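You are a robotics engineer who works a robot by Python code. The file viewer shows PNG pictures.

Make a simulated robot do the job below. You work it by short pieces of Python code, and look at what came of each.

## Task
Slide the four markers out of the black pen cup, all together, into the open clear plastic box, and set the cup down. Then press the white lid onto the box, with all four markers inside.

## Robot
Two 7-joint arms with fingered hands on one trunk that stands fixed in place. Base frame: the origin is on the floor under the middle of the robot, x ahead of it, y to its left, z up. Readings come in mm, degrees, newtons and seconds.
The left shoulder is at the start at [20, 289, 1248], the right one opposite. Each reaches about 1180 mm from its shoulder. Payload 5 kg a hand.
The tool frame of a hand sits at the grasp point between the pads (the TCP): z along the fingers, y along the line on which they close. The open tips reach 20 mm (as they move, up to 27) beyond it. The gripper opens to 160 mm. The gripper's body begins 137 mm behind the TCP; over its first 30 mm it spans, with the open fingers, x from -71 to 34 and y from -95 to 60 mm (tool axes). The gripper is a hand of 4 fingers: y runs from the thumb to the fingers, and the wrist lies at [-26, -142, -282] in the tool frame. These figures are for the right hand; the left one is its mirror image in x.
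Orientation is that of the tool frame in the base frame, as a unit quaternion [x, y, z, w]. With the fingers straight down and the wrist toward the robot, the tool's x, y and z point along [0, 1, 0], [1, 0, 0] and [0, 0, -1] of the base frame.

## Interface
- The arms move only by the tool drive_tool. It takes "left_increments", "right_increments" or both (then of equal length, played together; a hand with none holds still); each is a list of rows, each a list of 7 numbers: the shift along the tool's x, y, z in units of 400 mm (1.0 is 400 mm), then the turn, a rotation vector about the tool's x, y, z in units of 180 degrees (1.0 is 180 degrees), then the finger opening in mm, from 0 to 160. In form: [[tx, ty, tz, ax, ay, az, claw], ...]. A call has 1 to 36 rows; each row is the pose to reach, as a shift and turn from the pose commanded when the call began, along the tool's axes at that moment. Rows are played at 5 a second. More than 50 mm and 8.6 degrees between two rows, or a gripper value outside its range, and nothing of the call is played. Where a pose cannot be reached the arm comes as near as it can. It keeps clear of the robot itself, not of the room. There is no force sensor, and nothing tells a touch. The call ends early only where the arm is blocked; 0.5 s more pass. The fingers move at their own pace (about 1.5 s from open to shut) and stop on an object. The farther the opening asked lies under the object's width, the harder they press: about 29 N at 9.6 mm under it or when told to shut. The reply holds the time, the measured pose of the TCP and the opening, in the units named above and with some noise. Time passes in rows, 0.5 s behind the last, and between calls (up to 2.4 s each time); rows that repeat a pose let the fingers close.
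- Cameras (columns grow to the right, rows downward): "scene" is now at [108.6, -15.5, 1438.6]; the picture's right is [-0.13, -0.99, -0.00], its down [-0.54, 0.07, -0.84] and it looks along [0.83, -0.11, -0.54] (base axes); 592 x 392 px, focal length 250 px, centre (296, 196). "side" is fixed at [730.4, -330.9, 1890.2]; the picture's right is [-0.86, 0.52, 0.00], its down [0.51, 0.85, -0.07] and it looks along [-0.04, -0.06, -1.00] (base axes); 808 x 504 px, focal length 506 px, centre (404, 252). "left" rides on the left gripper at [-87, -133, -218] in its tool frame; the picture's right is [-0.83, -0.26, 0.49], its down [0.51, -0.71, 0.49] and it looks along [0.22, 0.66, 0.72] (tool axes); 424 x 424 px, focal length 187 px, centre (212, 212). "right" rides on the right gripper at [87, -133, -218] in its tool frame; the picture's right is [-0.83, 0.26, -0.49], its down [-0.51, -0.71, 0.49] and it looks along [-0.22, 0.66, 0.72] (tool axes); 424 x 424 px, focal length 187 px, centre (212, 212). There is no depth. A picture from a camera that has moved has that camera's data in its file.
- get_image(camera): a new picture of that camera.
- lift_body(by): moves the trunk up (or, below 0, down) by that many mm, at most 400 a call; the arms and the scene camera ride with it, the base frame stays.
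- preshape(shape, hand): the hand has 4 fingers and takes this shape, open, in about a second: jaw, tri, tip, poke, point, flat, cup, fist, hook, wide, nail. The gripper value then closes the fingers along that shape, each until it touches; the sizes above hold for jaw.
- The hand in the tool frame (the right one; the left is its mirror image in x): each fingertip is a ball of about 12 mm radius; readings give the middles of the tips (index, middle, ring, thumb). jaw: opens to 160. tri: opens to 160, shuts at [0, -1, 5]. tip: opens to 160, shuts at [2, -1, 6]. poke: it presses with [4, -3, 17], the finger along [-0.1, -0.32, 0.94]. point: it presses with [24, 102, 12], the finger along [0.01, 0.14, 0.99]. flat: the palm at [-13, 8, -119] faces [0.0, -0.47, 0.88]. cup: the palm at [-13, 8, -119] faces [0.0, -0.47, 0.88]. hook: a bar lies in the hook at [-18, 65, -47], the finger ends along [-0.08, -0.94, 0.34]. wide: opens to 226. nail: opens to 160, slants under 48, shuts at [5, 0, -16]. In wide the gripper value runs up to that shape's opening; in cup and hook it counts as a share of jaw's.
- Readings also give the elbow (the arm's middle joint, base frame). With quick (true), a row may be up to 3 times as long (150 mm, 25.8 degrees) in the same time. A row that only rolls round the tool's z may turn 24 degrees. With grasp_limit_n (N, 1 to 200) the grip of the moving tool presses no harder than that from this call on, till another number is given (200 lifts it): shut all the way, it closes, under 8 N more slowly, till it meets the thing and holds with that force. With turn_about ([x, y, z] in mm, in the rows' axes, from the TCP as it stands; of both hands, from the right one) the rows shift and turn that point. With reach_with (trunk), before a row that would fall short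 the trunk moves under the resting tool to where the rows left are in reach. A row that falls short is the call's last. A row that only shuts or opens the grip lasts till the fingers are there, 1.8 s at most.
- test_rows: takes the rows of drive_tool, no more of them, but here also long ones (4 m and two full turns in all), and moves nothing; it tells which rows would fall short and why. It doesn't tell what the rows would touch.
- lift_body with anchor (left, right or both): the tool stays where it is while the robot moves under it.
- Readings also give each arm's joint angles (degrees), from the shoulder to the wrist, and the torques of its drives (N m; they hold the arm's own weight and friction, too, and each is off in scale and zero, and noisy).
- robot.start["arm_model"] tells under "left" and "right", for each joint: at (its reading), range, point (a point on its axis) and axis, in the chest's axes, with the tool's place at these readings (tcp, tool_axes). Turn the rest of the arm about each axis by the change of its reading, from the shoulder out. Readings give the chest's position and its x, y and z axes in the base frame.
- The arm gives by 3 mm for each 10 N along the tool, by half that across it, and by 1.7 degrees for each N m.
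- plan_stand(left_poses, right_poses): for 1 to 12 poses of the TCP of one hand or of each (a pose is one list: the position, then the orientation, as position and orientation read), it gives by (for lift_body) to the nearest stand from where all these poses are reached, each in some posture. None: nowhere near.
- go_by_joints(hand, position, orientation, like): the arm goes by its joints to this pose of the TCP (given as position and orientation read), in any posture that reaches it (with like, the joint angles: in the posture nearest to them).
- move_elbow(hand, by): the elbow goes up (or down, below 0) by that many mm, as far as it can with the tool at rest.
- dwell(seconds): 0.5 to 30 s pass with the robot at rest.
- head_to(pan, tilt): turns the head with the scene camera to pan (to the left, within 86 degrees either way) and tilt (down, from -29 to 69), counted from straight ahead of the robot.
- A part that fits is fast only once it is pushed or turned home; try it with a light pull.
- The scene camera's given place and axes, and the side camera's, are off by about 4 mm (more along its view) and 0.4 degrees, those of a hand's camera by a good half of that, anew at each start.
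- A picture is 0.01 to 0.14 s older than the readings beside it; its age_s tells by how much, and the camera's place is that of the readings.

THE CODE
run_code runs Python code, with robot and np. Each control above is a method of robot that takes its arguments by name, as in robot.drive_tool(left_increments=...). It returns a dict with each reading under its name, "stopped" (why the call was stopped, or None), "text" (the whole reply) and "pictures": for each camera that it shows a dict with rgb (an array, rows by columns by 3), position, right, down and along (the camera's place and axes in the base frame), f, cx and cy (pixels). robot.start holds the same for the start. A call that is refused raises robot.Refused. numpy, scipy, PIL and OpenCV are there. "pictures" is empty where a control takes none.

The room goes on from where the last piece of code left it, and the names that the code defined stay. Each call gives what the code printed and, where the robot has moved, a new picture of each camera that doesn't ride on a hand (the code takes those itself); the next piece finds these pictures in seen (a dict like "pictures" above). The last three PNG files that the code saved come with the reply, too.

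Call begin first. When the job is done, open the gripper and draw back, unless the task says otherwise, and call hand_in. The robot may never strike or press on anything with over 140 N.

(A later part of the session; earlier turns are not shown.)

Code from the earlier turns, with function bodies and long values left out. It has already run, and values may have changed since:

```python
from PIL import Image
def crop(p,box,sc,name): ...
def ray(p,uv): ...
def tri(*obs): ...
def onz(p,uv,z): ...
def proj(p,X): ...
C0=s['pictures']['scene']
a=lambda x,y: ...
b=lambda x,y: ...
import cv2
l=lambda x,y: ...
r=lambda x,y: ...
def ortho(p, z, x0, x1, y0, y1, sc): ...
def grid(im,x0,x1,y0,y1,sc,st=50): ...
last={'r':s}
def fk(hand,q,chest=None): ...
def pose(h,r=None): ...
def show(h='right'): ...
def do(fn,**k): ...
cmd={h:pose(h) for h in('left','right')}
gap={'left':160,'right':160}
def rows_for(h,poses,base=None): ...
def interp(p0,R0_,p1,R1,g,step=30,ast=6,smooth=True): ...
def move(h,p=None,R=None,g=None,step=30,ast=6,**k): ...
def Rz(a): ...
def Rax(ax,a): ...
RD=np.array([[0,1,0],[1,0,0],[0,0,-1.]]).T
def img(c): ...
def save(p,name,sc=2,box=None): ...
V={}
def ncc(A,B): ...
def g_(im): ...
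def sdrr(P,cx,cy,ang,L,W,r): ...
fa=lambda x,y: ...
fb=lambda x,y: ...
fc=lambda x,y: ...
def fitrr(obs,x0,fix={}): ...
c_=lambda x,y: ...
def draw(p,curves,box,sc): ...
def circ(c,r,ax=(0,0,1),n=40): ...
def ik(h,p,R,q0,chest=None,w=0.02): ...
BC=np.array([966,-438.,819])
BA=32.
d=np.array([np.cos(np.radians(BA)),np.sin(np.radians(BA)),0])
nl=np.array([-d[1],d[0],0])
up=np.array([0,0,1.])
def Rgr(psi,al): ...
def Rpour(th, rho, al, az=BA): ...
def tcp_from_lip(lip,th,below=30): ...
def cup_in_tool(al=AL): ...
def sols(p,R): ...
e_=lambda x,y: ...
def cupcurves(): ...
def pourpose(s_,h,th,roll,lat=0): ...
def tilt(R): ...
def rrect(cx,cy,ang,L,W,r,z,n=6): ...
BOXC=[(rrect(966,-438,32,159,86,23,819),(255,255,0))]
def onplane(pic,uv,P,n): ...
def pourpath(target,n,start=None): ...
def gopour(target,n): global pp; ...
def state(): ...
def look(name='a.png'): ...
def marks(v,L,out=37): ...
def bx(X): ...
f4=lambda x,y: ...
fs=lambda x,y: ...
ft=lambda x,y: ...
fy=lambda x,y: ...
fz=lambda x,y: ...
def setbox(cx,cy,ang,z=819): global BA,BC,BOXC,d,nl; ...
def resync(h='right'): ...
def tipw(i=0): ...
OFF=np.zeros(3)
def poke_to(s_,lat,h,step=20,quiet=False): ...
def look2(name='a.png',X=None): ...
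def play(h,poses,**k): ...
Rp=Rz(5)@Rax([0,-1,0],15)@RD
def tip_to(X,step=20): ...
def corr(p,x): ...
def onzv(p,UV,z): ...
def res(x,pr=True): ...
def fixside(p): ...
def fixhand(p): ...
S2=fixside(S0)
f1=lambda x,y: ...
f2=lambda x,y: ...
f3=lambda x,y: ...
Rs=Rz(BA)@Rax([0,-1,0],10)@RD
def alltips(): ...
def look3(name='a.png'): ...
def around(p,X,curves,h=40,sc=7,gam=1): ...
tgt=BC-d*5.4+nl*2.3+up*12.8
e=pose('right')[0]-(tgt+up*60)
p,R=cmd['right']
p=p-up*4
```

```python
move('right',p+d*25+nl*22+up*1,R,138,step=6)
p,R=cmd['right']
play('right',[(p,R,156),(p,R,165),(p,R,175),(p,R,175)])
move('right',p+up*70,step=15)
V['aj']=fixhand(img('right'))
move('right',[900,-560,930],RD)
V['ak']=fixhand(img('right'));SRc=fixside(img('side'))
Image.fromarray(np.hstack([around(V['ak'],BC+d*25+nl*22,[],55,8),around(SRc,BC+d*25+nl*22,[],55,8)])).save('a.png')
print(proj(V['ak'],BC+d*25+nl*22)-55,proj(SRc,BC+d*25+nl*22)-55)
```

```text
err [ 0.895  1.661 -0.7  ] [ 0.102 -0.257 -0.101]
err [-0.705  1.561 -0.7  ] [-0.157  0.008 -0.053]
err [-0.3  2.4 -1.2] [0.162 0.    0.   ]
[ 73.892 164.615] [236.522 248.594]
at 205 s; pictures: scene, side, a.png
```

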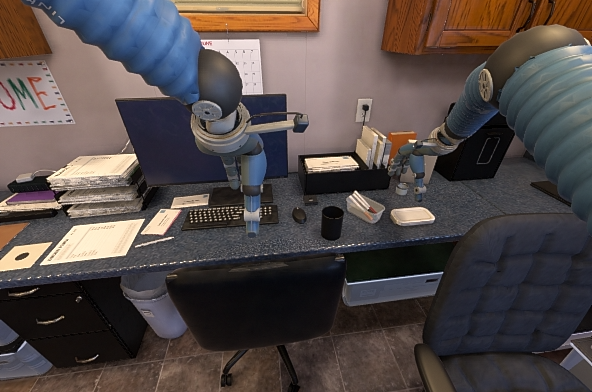

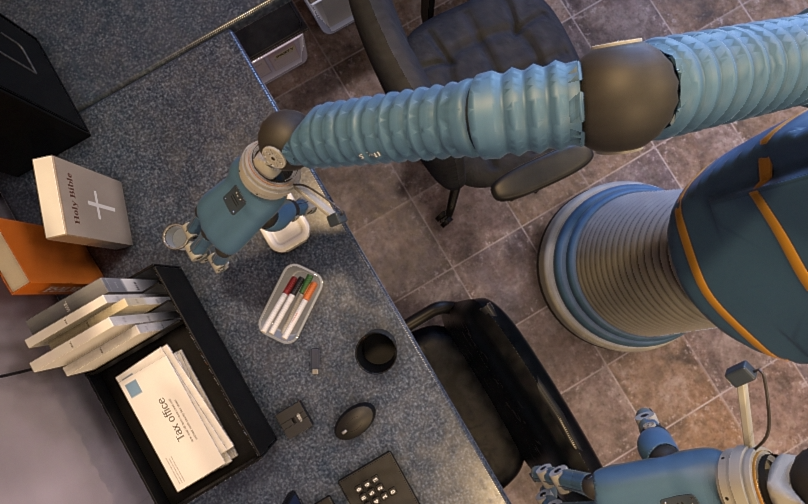

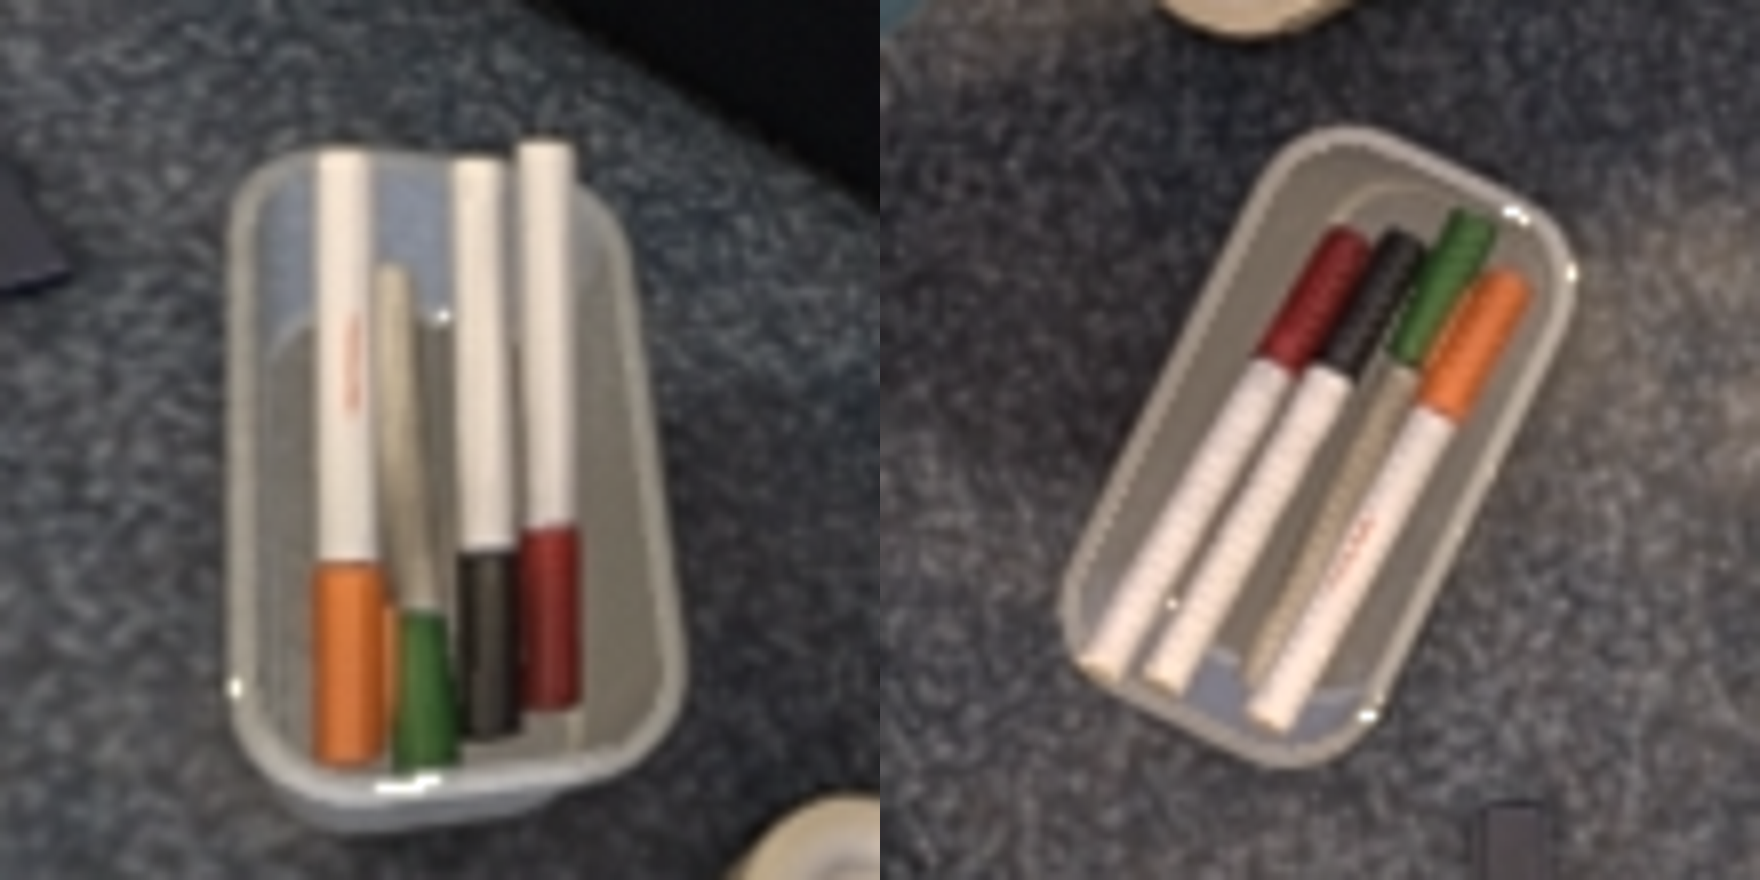

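```python
f1=lambda x,y:(73+x/8,164+y/8);f3=lambda x,y:(236+(x-880)/8,248+y/8)
rim4=[(V['ak'],[f1(*q) for q in [(300,160),(255,182),(238,250),(237,450),(237,687),(265,760),(330,792),(410,784),(560,768),(640,745),(675,680),(650,460),(622,250),(600,203),(410,163)]]),
(SRc,[f3(*q) for q in [(1350,135),(1295,152),(1255,200),(1165,390),(1085,560),(1072,630),(1200,722),(1280,758),(1335,748),(1372,712),(1460,530),(1555,335),(1570,270),(1518,211),(1430,165)]])]
xb,er=fitrr(rim4,[943,-427,34,157,86,23,819]);print(xb,er);setbox(*xb[:3])
for n,A,C,A2,C2 in [('o',(343,150),(1274,713),(345,760),(1512,280)),('k',(479,160),(1167,680),(492,730),(1405,238)),('r',(546,142),(1102,667),(552,700),(1350,238)),('g',(393,265),(1262,680),(425,612),(1408,360))]:
    X,e1=tri((V['ak'],f1(*A)),(SRc,f3(*C)));Y,e2=tri((V['ak'],f1(*A2)),(SRc,f3(*C2)));print(n,bx(X),e1,bx(Y),e2,np.linalg.norm(X-Y))
print(bx(onz(SRc,f3(1475,215),780)))
```

```text
[ 943.598 -427.561   33.658  155.303   85.985   21.399  819.897] 0.5532077512396915
o [63.7 23.5 21.3] [0.8, 0.8] [-57.7  19.4 -43.6] [0.0, 0.0] 137.73859978701145
k [69.1 -6.3 15.8] [1.1, 1.1] [-55.6 -11.1 -38.5] [0.1, 0.1] 136.03313518437704
r [ 72.2 -21.3  21.6] [0.8, 0.8] [-49.  -25.2 -40.3] [0.2, 0.2] 136.12243901467411
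g [ 66.3   7.7 -28.1] [1.5, 1.5] [-26.4   3.6 -35.8] [1.3, 1.3] 93.1127331907201
[-69.4   3.2 -39. ]
at 205 s; pictures: none, as the robot has not moved
```

```python
do('preshape',shape='poke',hand='right');gap['right']=160;do('dwell',seconds=0.6);resync()
TIP=np.array(last['r']['right_fingertips'][0]);print(TIP)
def tip_b(s_,lat,h): return BC+d*s_+nl*lat+up*h
def poke_path(pts,step=3):
    ps=[];p0=cmd['right'][0]
    for q in pts:
        p1=tip_b(*q)-Rp@TIP-OFF;n=max(1,int(np.ceil(np.linalg.norm(p1-p0)/step)))
        ps+=[(p0+(p1-p0)*(i+1)/n,Rp,160) for i in range(n)];p0=p1
    play('right',ps,grasp_limit_n=200);print('tip',bx(tipw()),'tq',last['r']['right_joint torques'])
def look4(name='a.png'):
    v=fixhand(img('right'));Ln=img('left');cv=[(np.array([tipw()]),(255,0,255))];Cn=img('scene')
    Image.fromarray(np.hstack([around(v,BC+d*10,cv+BOXC,75,4),around(Cn,BC,[],30,10,.7),around(Ln,BC,[],37.5,8,.7)])).save(name);return v
OFF=np.zeros(3)
poke_to(96,-14,70)
poke_to(98,-14,26,step=10)
OFF=tipw()-tip_b(98,-14,26);print(OFF)
poke_path([(96,-14,19)])
V['al']=look4('a.png')
poke_path([(84,-14,19.5),(68,-13,24)],2.5)
V['am']=look4('b.png')
```

```text
[6.  1.5 5.2]
err [ 2.098  0.128 -0.235] [-0.21   0.439 -0.448]
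tip [ 96.3 -14.3  68.8] tq [63.94, -1.49, -2.82, -22.57, 1.31, -0.93, 0.28]
err [ 1.233 -0.88  -0.235] [-0.231  0.438 -0.288]
tip [ 97.  -14.7  24.8] tq [64.22, -0.59, -1.13, -22.55, 1.2, -0.79, 0.4]
[-0.471 -1.154 -1.238]
tip [ 96.2 -14.8  18.5] tq [64.21, -1.13, -1.24, -22.48, 1.19, -0.66, 0.24]
tip [ 71.3 -16.7  25.2] tq [61.46, -2.89, 1.59, -21.84, 0.67, 0.67, 0.44]
at 216 s; pictures: scene, side, a.png, b.png
```

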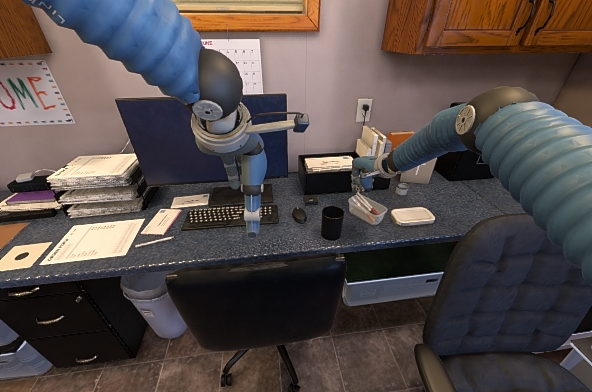

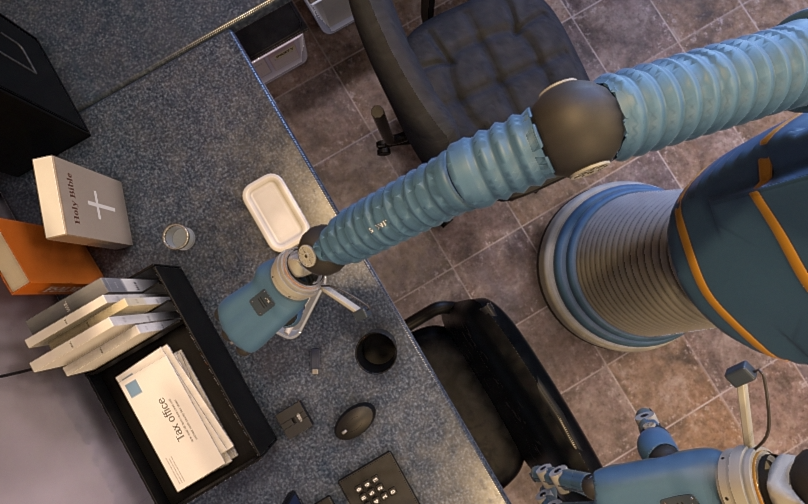

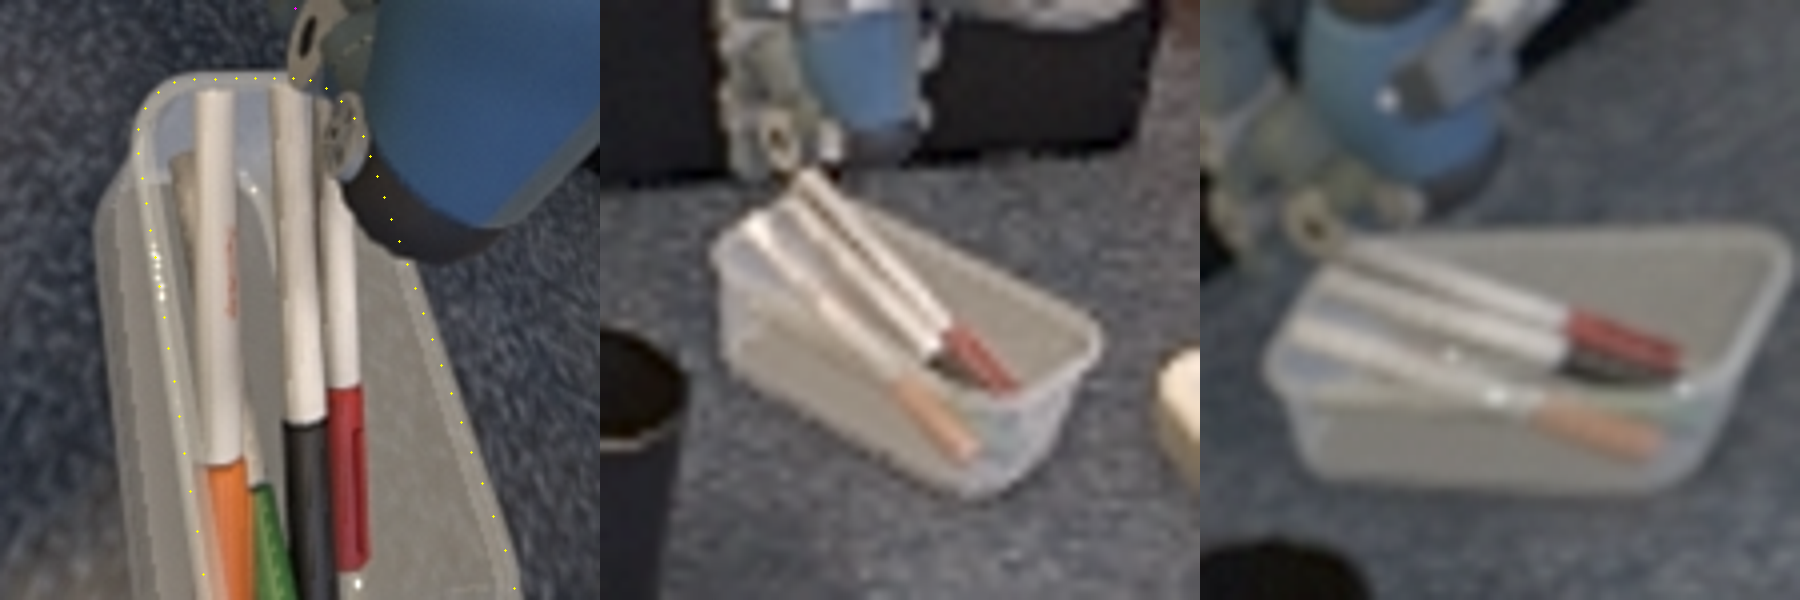

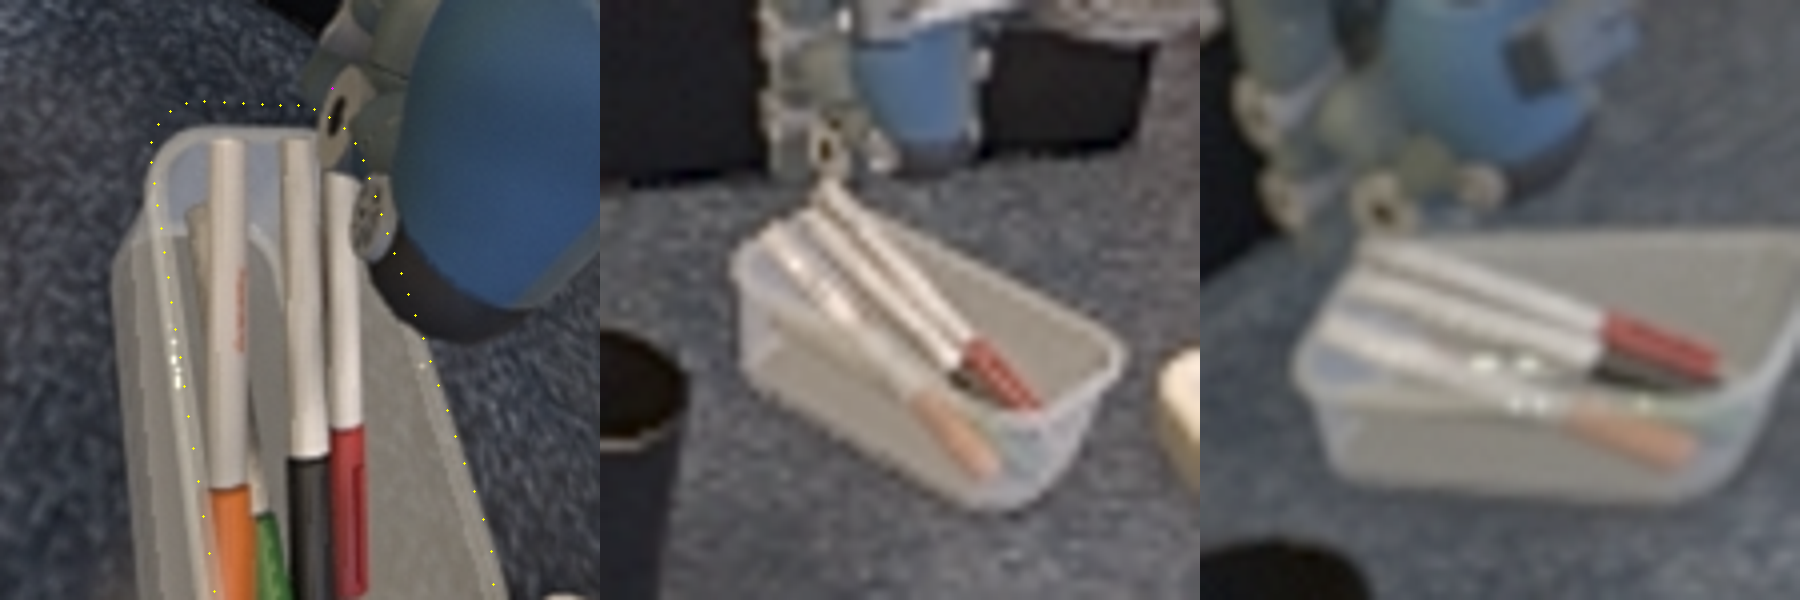

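```python
u0,v0=[int(x-75) for x in proj(V['al'],BC+d*10)]
fl=lambda x,y:(u0+x/4,v0+y/4)
for n,A,C,E in [('o',(343,150),(1274,713),(215,91)),('k',(479,160),(1167,680),(289,86)),('g',(393,265),(1262,680),(186,152))]:
    X,e1=tri((V['ak'],f1(*A)),(V['al'],fl(*E)));print(n,bx(X),e1,'  with side',bx(tri((SRc,f3(*C)),(V['al'],fl(*E)))[0]))
for n,A,C,E in [('o',(347,563),(1438,413),(227,463)),('k',(488,551),(1335,370),(305,421)),('r',(550,530),(1278,363),(346,387))]:
    X,e1=tri((V['ak'],f1(*A)),(V['al'],fl(*E)),(SRc,f3(*C)));print(n,'junction',bx(X),e1)
print(bx(V['al']['position']),bx(V['ak']['position']))
poke_path([(76,-14,40),(76,-14,80)],12)
V['an']=look4('a.png')
```

```text
o [68.7 22.1 14.2] [0.6, 0.6]   with side [65.2 24.4 17.9]
k [71.1 -7.9 12.1] [0.8, 0.8]   with side [69.3 -5.5 14.3]
g [ 72.2   5.1 -38. ] [0.9, 0.9]   with side [ 67.7   9.2 -31.3]
o junction [-18.2  20.1 -23.4] [0.3, 0.5, 0.6]
k junction [-15.1 -10.6 -28.1] [0.8, 0.7, 1.2]
r junction [-11.  -24.7 -24.4] [0.4, 0.9, 0.9]
[-25.5 144.4 199.9] [-170.4   60.   325.8]
tip [ 77.1 -13.9  82.6] tq [62.0, -3.48, 0.34, -23.45, 0.97, -0.31, 0.37]
at 218 s; pictures: scene, side, a.png
```

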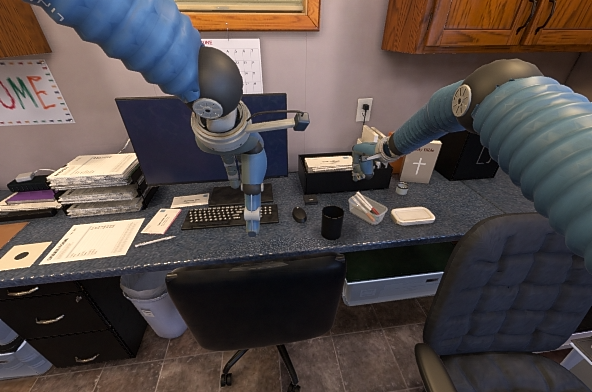

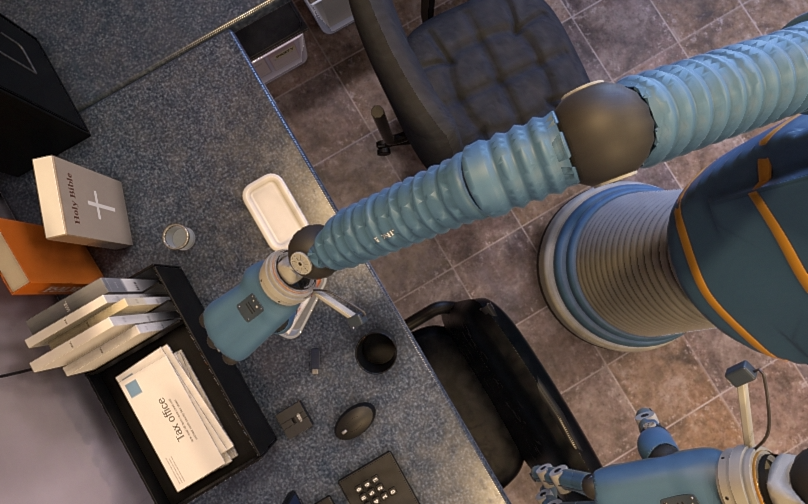

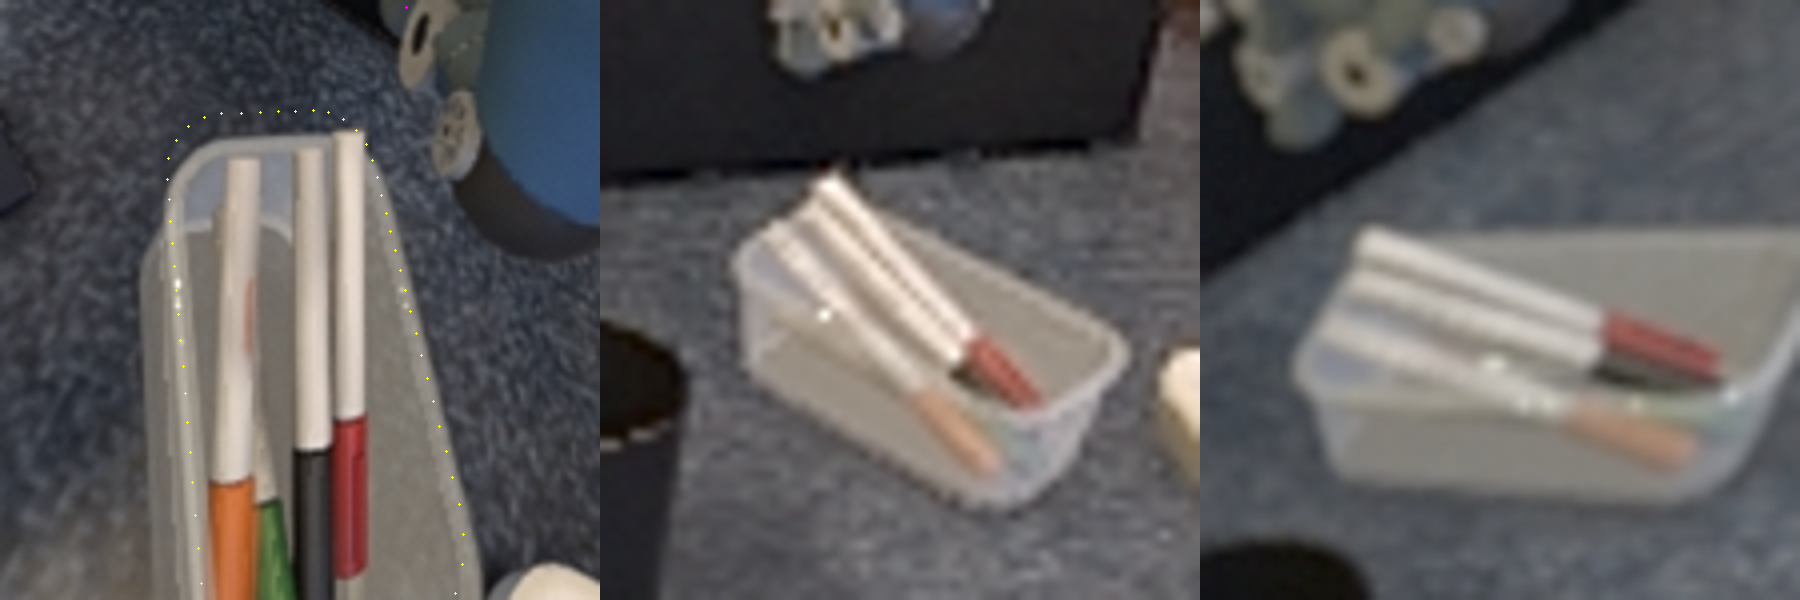

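```python
move('right',[930,-640,880],Rz(-5)@Rax([0,-1,0],5)@RD)
V['ba']=fixhand(img('right'));SRc=fixside(img('side'))
move('right',[900,-700,830],Rz(-12)@Rax([0,-1,0],8)@RD)
V['bb']=fixhand(img('right'));show()
LC=np.array([876,-612,780.])
Image.fromarray(np.hstack([around(V['ba'],LC,[],75,6),around(V['bb'],LC,[],90,5)])).save('a.png')
print(proj(V['ba'],LC)-75,proj(V['bb'],LC)-90)
Image.fromarray(np.hstack([around(S2,LC,[],50,9),around(img('scene'),LC,[],30,15)])).save('b.png');print(proj(S2,LC)-50)
```

```text
err [-1.  -0.4  1.5] [-0.169  0.222 -0.199]
err [ 2.9 -0.4  0.7] [-0.431  0.217 -0.157]
t 223.2 stopped None p [ 902.9 -700.4  830.7] z [ 0.132 -0.037 -0.991] x [ 0.211  0.978 -0.008] gap 0.1
  q [103.8, 23.4, -19.5, 49.7, -106.8, 20.8, 106.9] elbow [423.6, -478.4, 1313.0] chest [9.0, -4.4, 1248.0]
  tips [[5.5, 0.3, 5.1], [-16.0, -5.1, -72.9], [-44.7, -11.7, -87.2], [10.7, -6.3, -63.9]] tq [56.22, -7.65, -3.93, -21.52, 1.17, -0.76, 0.27]
[ 82.635 226.443] [ 43.524 176.979]
[229.928 164.959]
at 223 s; pictures: scene, side, a.png, b.png
```

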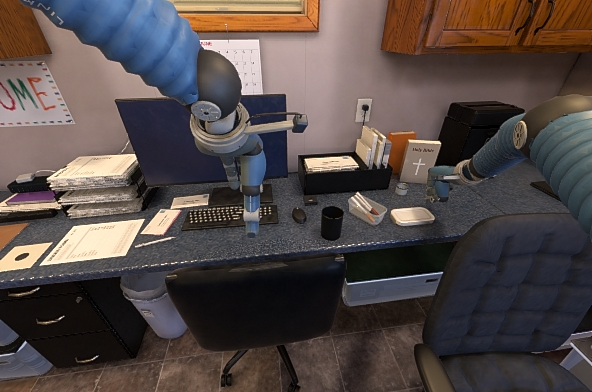

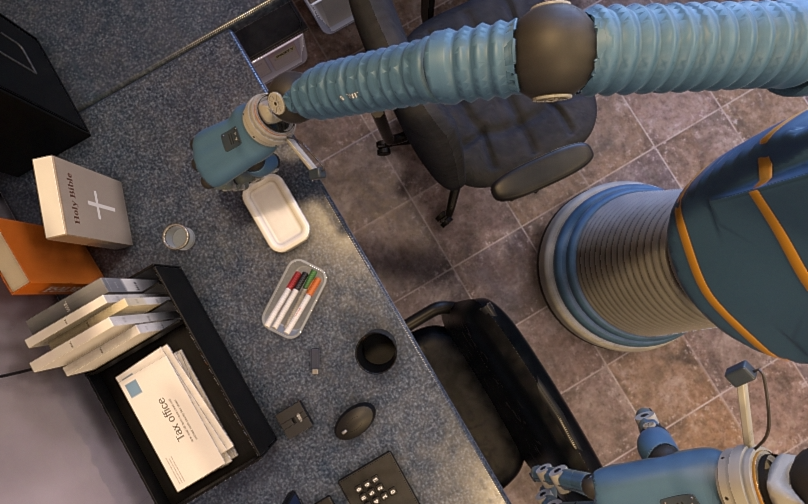

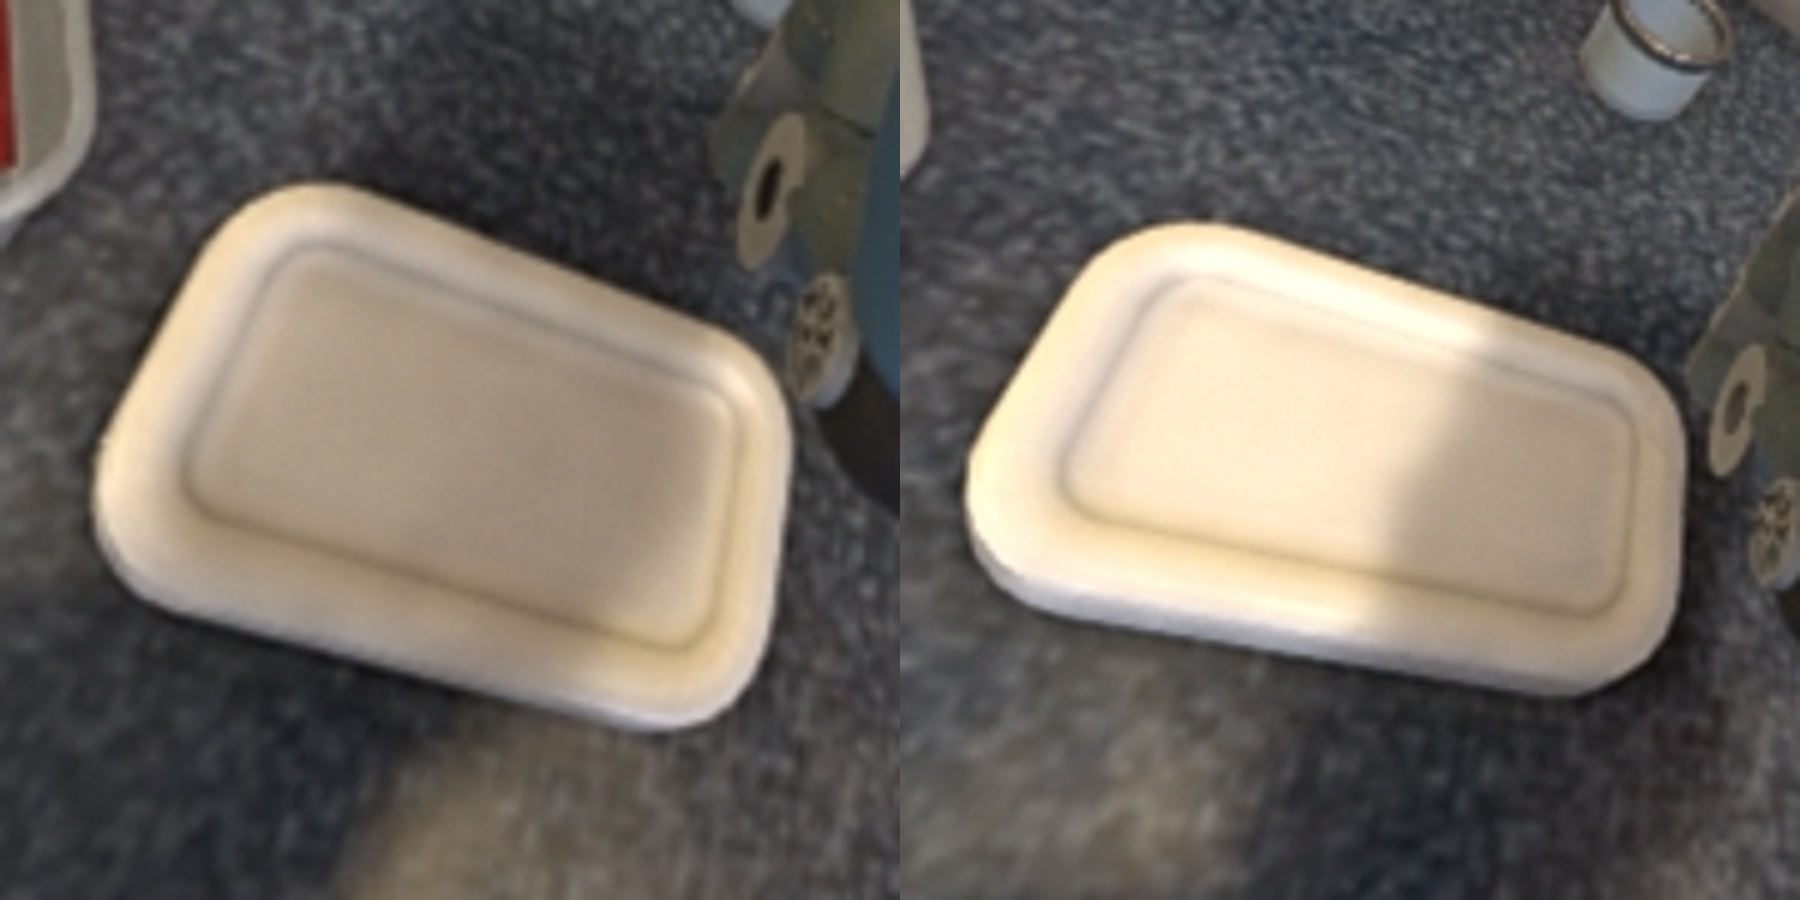

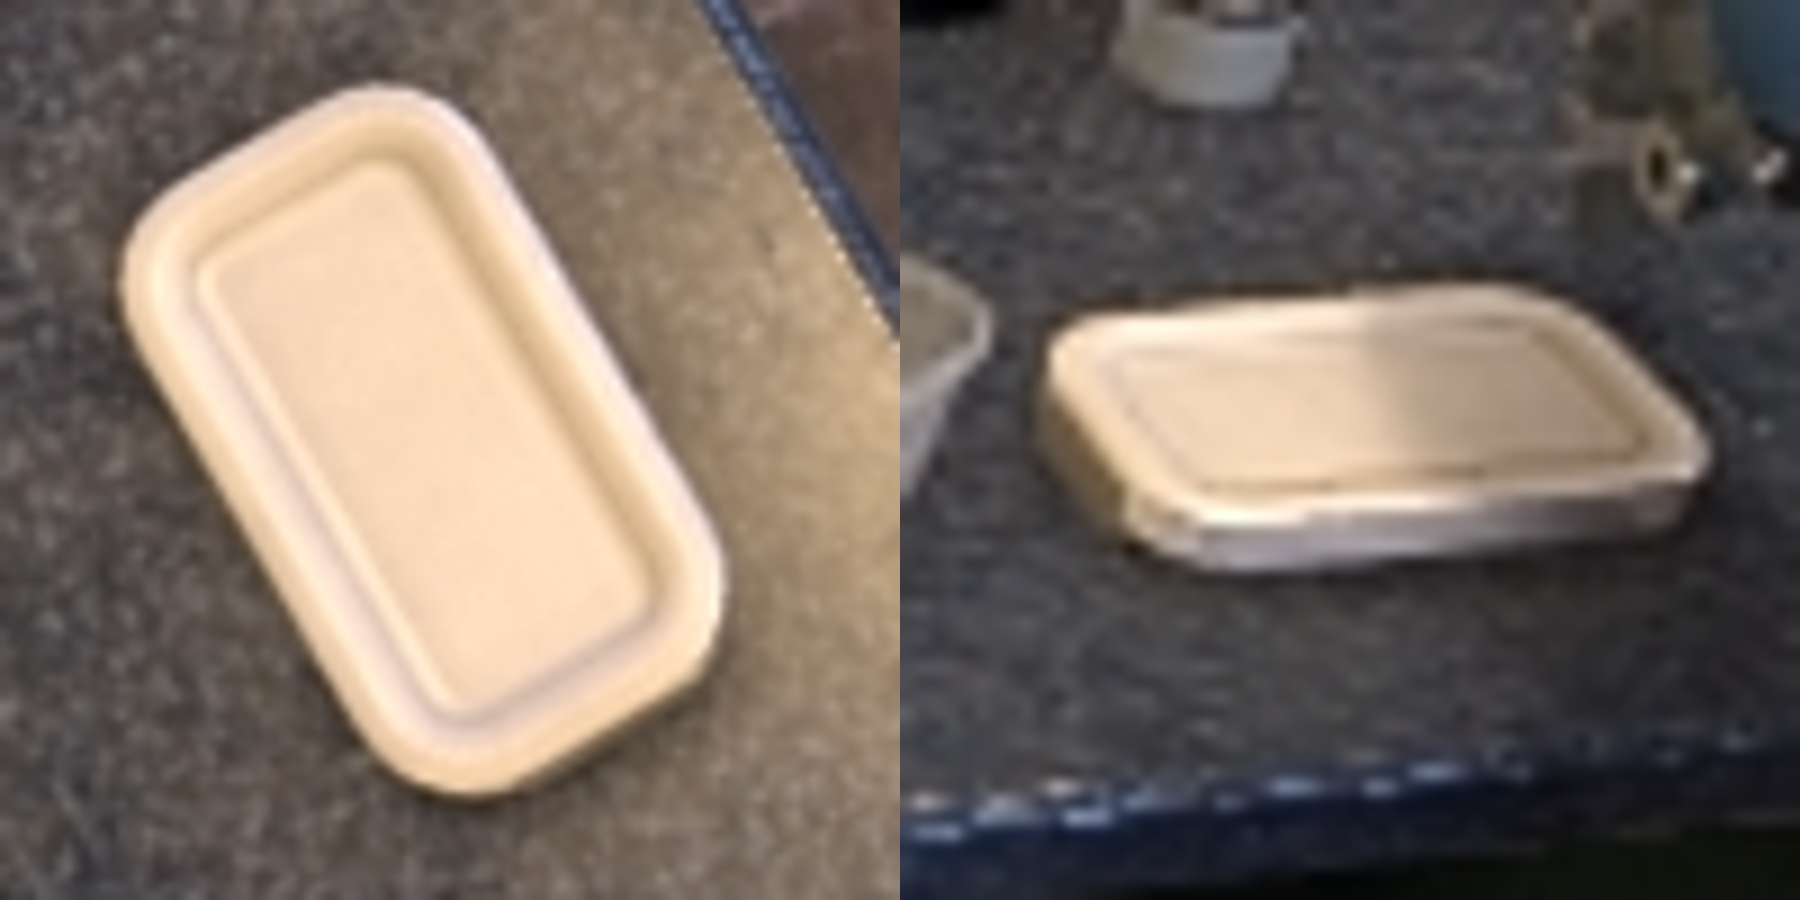

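```python
fa=lambda x,y:(82+x/6,226+y/6);fb=lambda x,y:(43+(x-900)/5,176+y/5);fs=lambda x,y:(229+x/9,164+y/9)
gro=[(V['ba'],[fa(*q) for q in [(315,243),(272,268),(230,360),(188,455),(200,505),(300,548),(500,608),(660,650),(712,625),(733,520),(740,420),(715,382),(550,322),(400,266)]]),
(V['bb'],[fb(*q) for q in [(1200,275),(1155,292),(1110,380),(1063,470),(1085,515),(1200,545),(1400,580),(1570,612),(1620,585),(1636,480),(1636,415),(1580,382),(1400,325)]]),
(S2,[fs(*q) for q in [(375,152),(280,202),(198,262),(200,310),(300,490),(410,690),(465,727),(560,680),(650,615),(655,565),(545,380),(425,180)]])]
xg,er=fitrr(gro,[876,-612,90,135,65,12,785]);print('groove',xg,er)
out=[(V['ba'],[fa(*q) for q in [(320,182),(230,218),(160,335),(500,243),(700,323),(770,370),(793,440),(775,600)]]),
(V['bb'],[fb(*q) for q in [(1200,222),(1110,247),(1030,360),(1400,281),(1600,345),(1670,392),(1690,460),(1680,600)]]),
(S2,[fs(*q) for q in [(380,84),(300,112),(160,205),(120,285),(135,335),(250,545),(370,750),(470,799),(460,112),(600,335),(720,545)]])]
xo,er=fitrr(out,[876,-612,90,168,98,27,782]);print('outline',xo,er)
low=[(V['bb'],[fb(*q) for q in [(1050,613),(1200,637),(1400,668),(1560,696)]]),(C0,[b(*q) for q in [(680,394),(760,390),(830,383)]])]
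for p_,U in low:print([ (lambda o,dd:np.round(o+dd*((xo[0]-xo[4]/2)-o[0])/dd[0],1))(*ray(p_,u)) for u in U])
```

```text
groove [ 880.044 -621.093   90.221  137.011   66.501   14.279  784.52 ] 0.8664781662010119
outline [ 880.222 -621.398   89.872  170.325   98.165   29.139  783.766] 0.949528377662068
[array([ 831.1, -563.6,  769. ]), array([ 831.1, -593.5,  769.6]), array([ 831.1, -638.7,  771.4]), array([ 831.1, -681.1,  770.3])]
[array([ 831.1, -551.8,  782.6]), array([ 831.1, -610.5,  779.6]), array([ 831.1, -661.7,  780.1])]
at 223 s; pictures: none, as the robot has not moved
```

```python
from scipy.ndimage import map_coordinates
from scipy.optimize import minimize
def samp(g,p,X):
    q=proj(p,X)-.5;return map_coordinates(g,[q[:,1],q[:,0]],order=1,mode='nearest')
def ring(x,off,z=818.7,L=156,W=86,r=22.5):
    P=[];r_=r+off
    for (sx,sy),a0 in zip([(1,1),(-1,1),(-1,-1),(1,-1)],(0,90,180,270)):
        for t in np.radians(np.linspace(a0,a0+90,7)):P.append([sx*(L/2-r)+r_*np.cos(t),sy*(W/2-r)+r_*np.sin(t)])
    for sy in(1,-1):
        for u in np.linspace(-(L/2-r),L/2-r,18)[1:-1]:P.append([u,sy*(W/2+off)])
    for sx in(1,-1):
        for u in np.linspace(-(W/2-r),W/2-r,8)[1:-1]:P.append([sx*(L/2+off),u])
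    Q=np.array(P)@Rz(x[2])[:2,:2].T+x[:2];return np.c_[Q,np.full(len(Q),z)]
def fitbox(p=None,rng_=22):
    p=p or fixside(img('side'));g=cv2.GaussianBlur(cv2.cvtColor(p['rgb'],cv2.COLOR_RGB2GRAY).astype(float),(0,0),.6)
    def sc(x):
        c=samp(g,p,ring(x,0));o=samp(g,p,ring(x,4.5));i=samp(g,p,ring(x,-4.5))
        return -np.mean(np.clip(c-o,-10,45)+np.clip(c-i,-10,30))
    best=min(((sc(np.array([BC[0]+dx,BC[1]+dy,BA+da])),dx,dy,da) for dx in range(-rng_,rng_+1,3) for dy in range(-rng_,rng_+1,3) for da in (-9,-6,-3,0,3,6,9)))
    o=minimize(sc,np.array([BC[0]+best[1],BC[1]+best[2],BA+best[3]]),method='Powell');setbox(*o.x);print('box',o.x,'score',round(-o.fun,1),'from start',np.linalg.norm(o.x[:2]-[965.4,-439.5]).round(1));return p
def boxview(p,z=790,sc=5):
    v,u=np.mgrid[0:200*sc,0:120*sc];S=100-(v+.5)/sc;Lt=60-(u+.5)/sc
    P=BC*[1,1,0]+S[...,None]*d+Lt[...,None]*nl+up*z;q=proj(p,P).astype(np.float32)-.5
    im=cv2.remap(np.ascontiguousarray(p['rgb']),q[...,0],q[...,1],cv2.INTER_CUBIC)
    for s_ in range(-80,81,20):
        cv2.putText(im,str(s_),(2,(100-s_)*sc+4),0,.45,(255,255,0))
        for l_ in range(-40,41,20):cv2.circle(im,((60-l_)*sc,(100-s_)*sc),2,(0,255,255),-1)
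    return im
Sn=fitbox()
Image.fromarray(np.hstack([boxview(Sn,775),boxview(Sn,822),boxview(V['ba'],822)])).save('a.png')
```

```text
box [ 931.916 -432.682   32.994] score 65.1 from start 34.2
at 223 s; pictures: a.png
```

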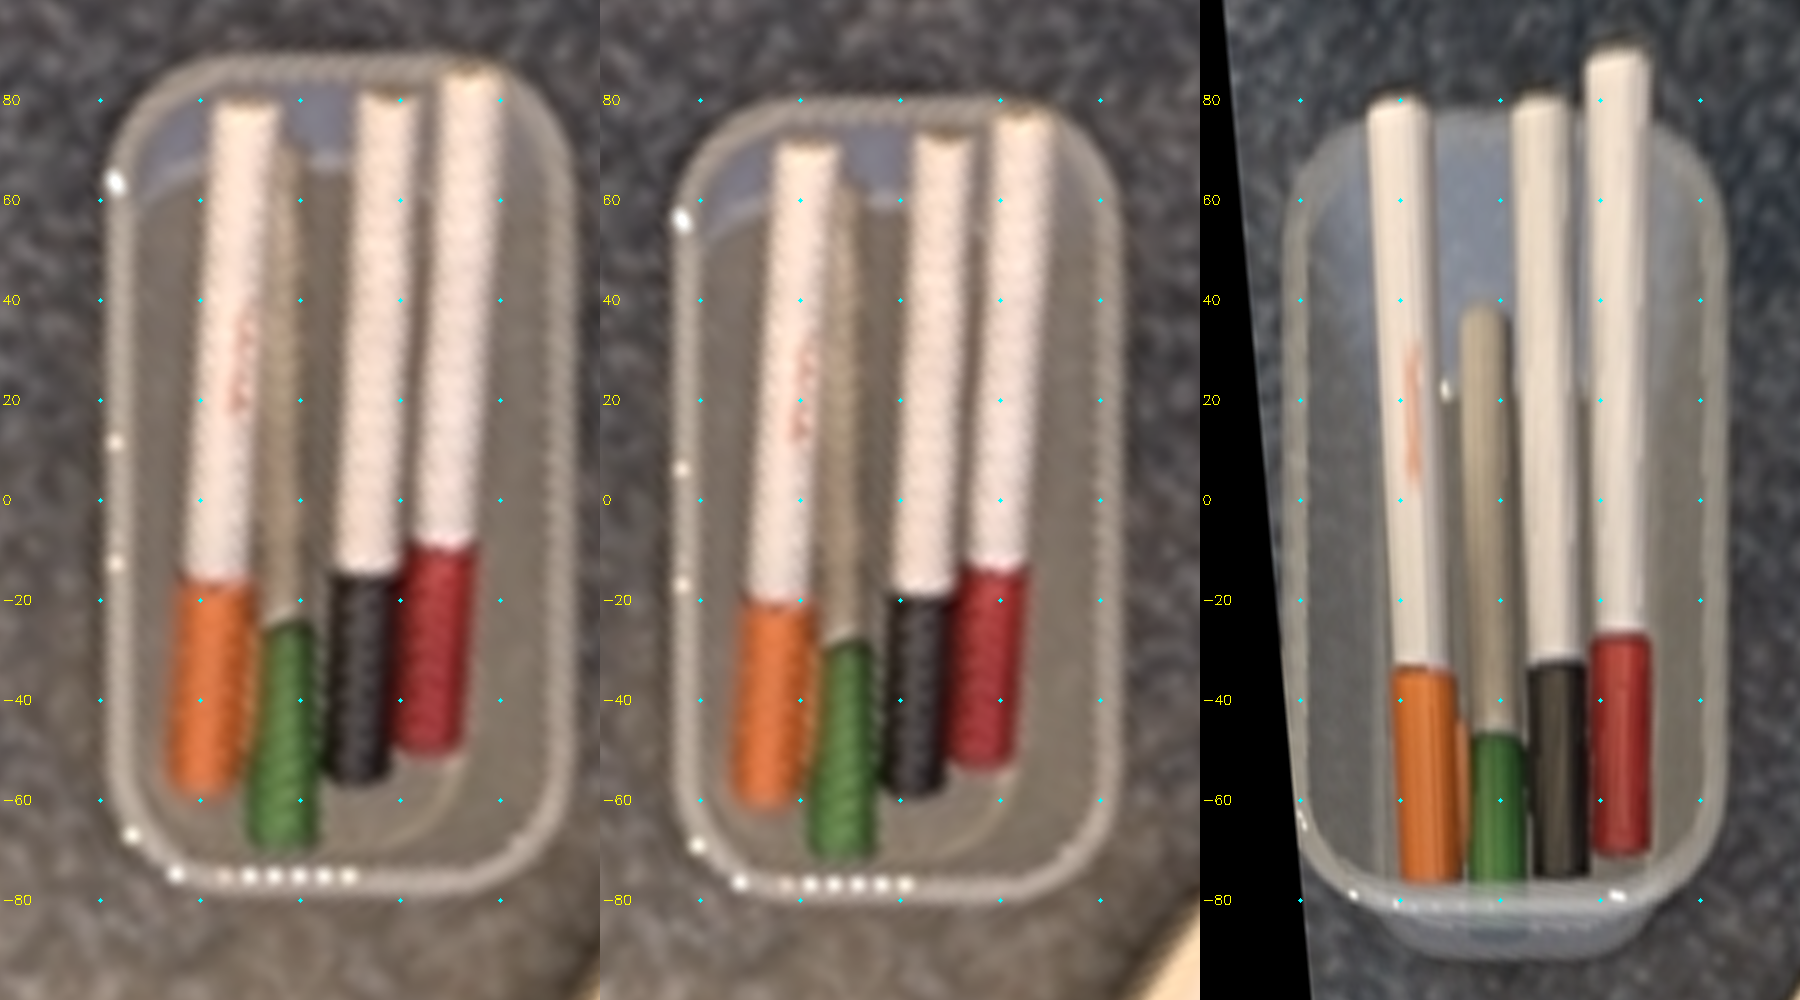

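```python
Rp=Rz(8)@Rax([0,-1,0],13)@RD
move('right',[900,-620,900],Rp)
OFF=np.zeros(3);TIP=np.array(last['r']['right_fingertips'][0])
poke_to(63,-6,70)
poke_to(63,-6,34,step=8)
OFF=tipw()-tip_b(63,-6,34);print(OFF)
poke_path([(63,-6,22),(59,-6,4)],3)
V['bc']=look4('a.png')
poke_path([(54,-6,-16)],3)
V['bd']=look4('b.png')
```

```text
err [0.  0.6 2.1] [-0.302  0.038 -0.362]
err [ 1.537 -0.546  0.498] [-0.174  0.379 -0.266]
tip [64.  -7.3 70.5] tq [60.96, -3.34, 0.47, -21.71, 1.13, -0.03, 0.35]
err [ 1.537 -0.546  0.198] [-0.174  0.379 -0.266]
tip [64.  -7.3 34.2] tq [60.49, -2.41, 1.79, -21.21, 1.19, 0.3, 0.27]
[ 1.531 -0.564  0.177]
tip [58.8 -6.4  5.6] tq [60.37, -3.07, 3.32, -21.38, 1.02, 0.89, 0.32]
tip [ 55.7  -6.5 -16. ] tq [59.93, -2.52, 3.21, -20.46, 0.71, 1.27, 0.14]
at 236 s; pictures: scene, side, a.png, b.png
```

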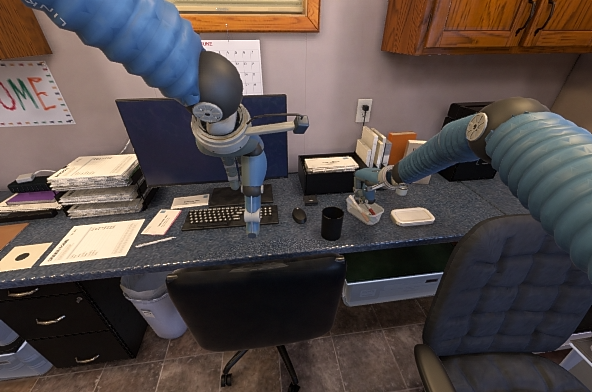

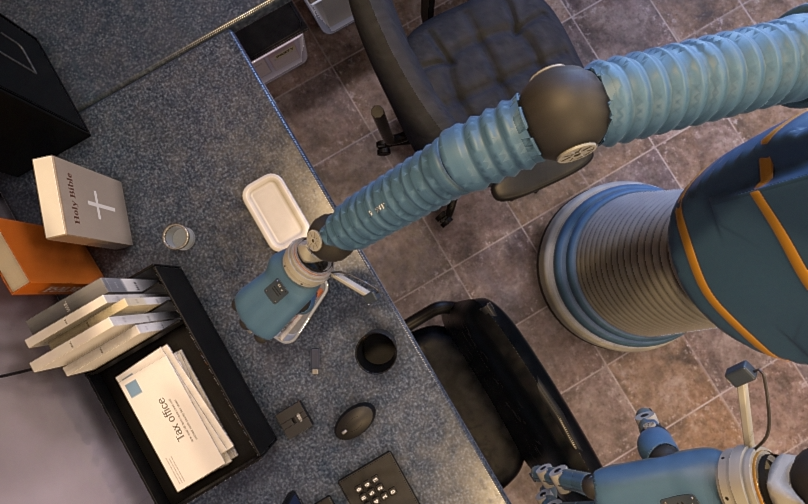

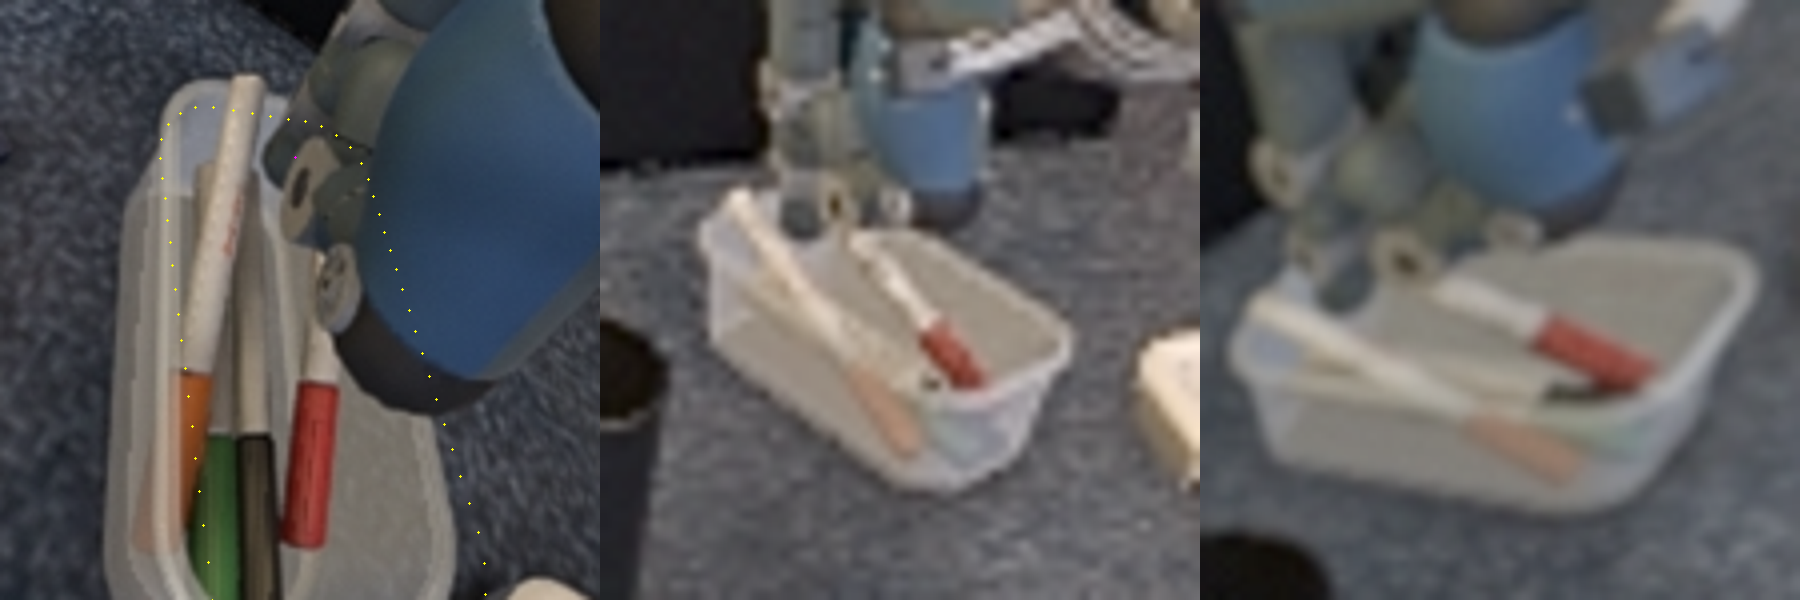

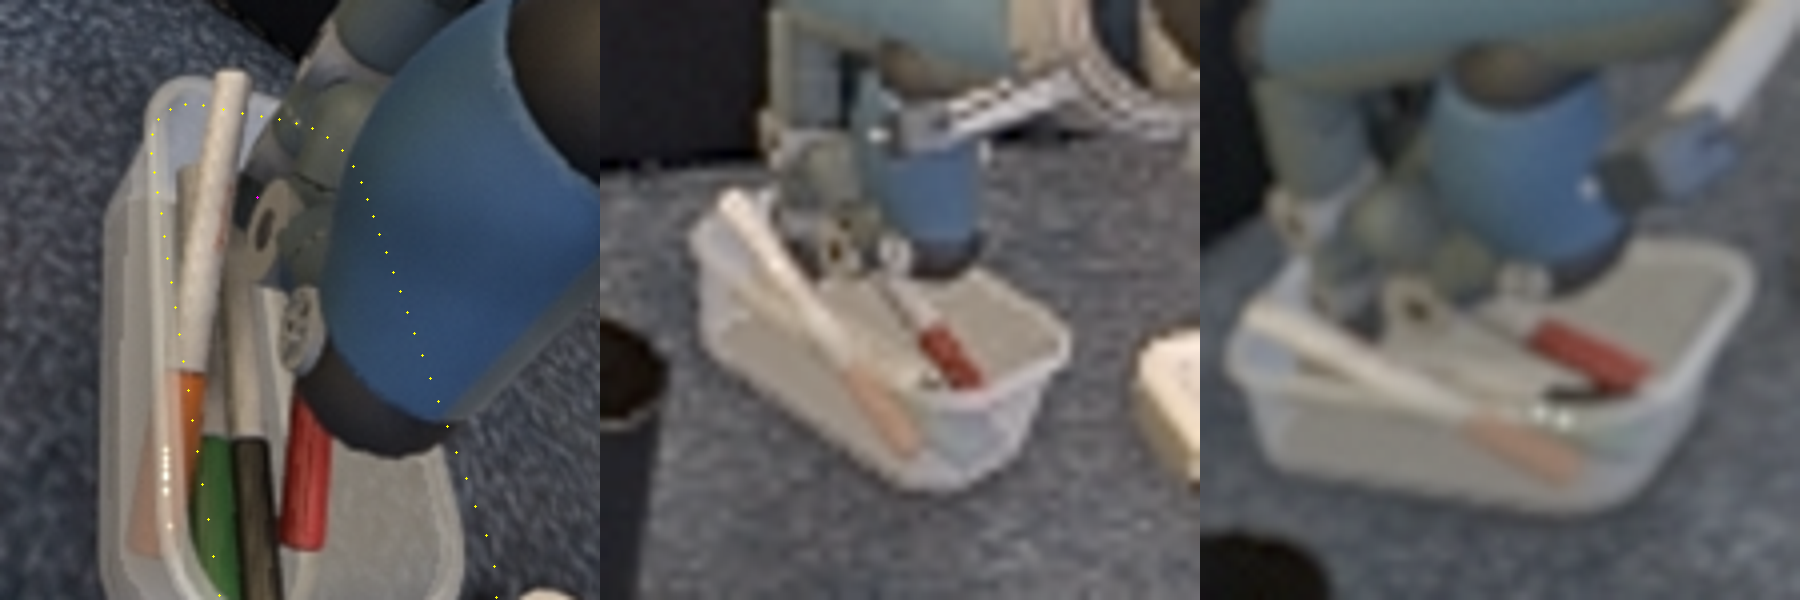

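```python
poke_path([(54,-6,30),(54,-6,70)],10)
def survey(name='a.png'):
    move('right',[900,-610,915],Rp)
    v=fixhand(img('right'));Sn=fitbox()
    Image.fromarray(np.hstack([boxview(Sn,775),boxview(Sn,825),boxview(v,825)])).save(name);return v,Sn
V['be'],Sn=survey()
```

```text
tip [55.7 -7.  71.3] tq [61.62, -4.35, 2.08, -21.72, 1.17, 0.33, 0.39]
err [1.6 0.2 1.4] [-0.067  0.136 -0.334]
box [ 938.361 -423.259   27.087] score 65.2 from start 31.5
at 241 s; pictures: scene, side, a.png
```

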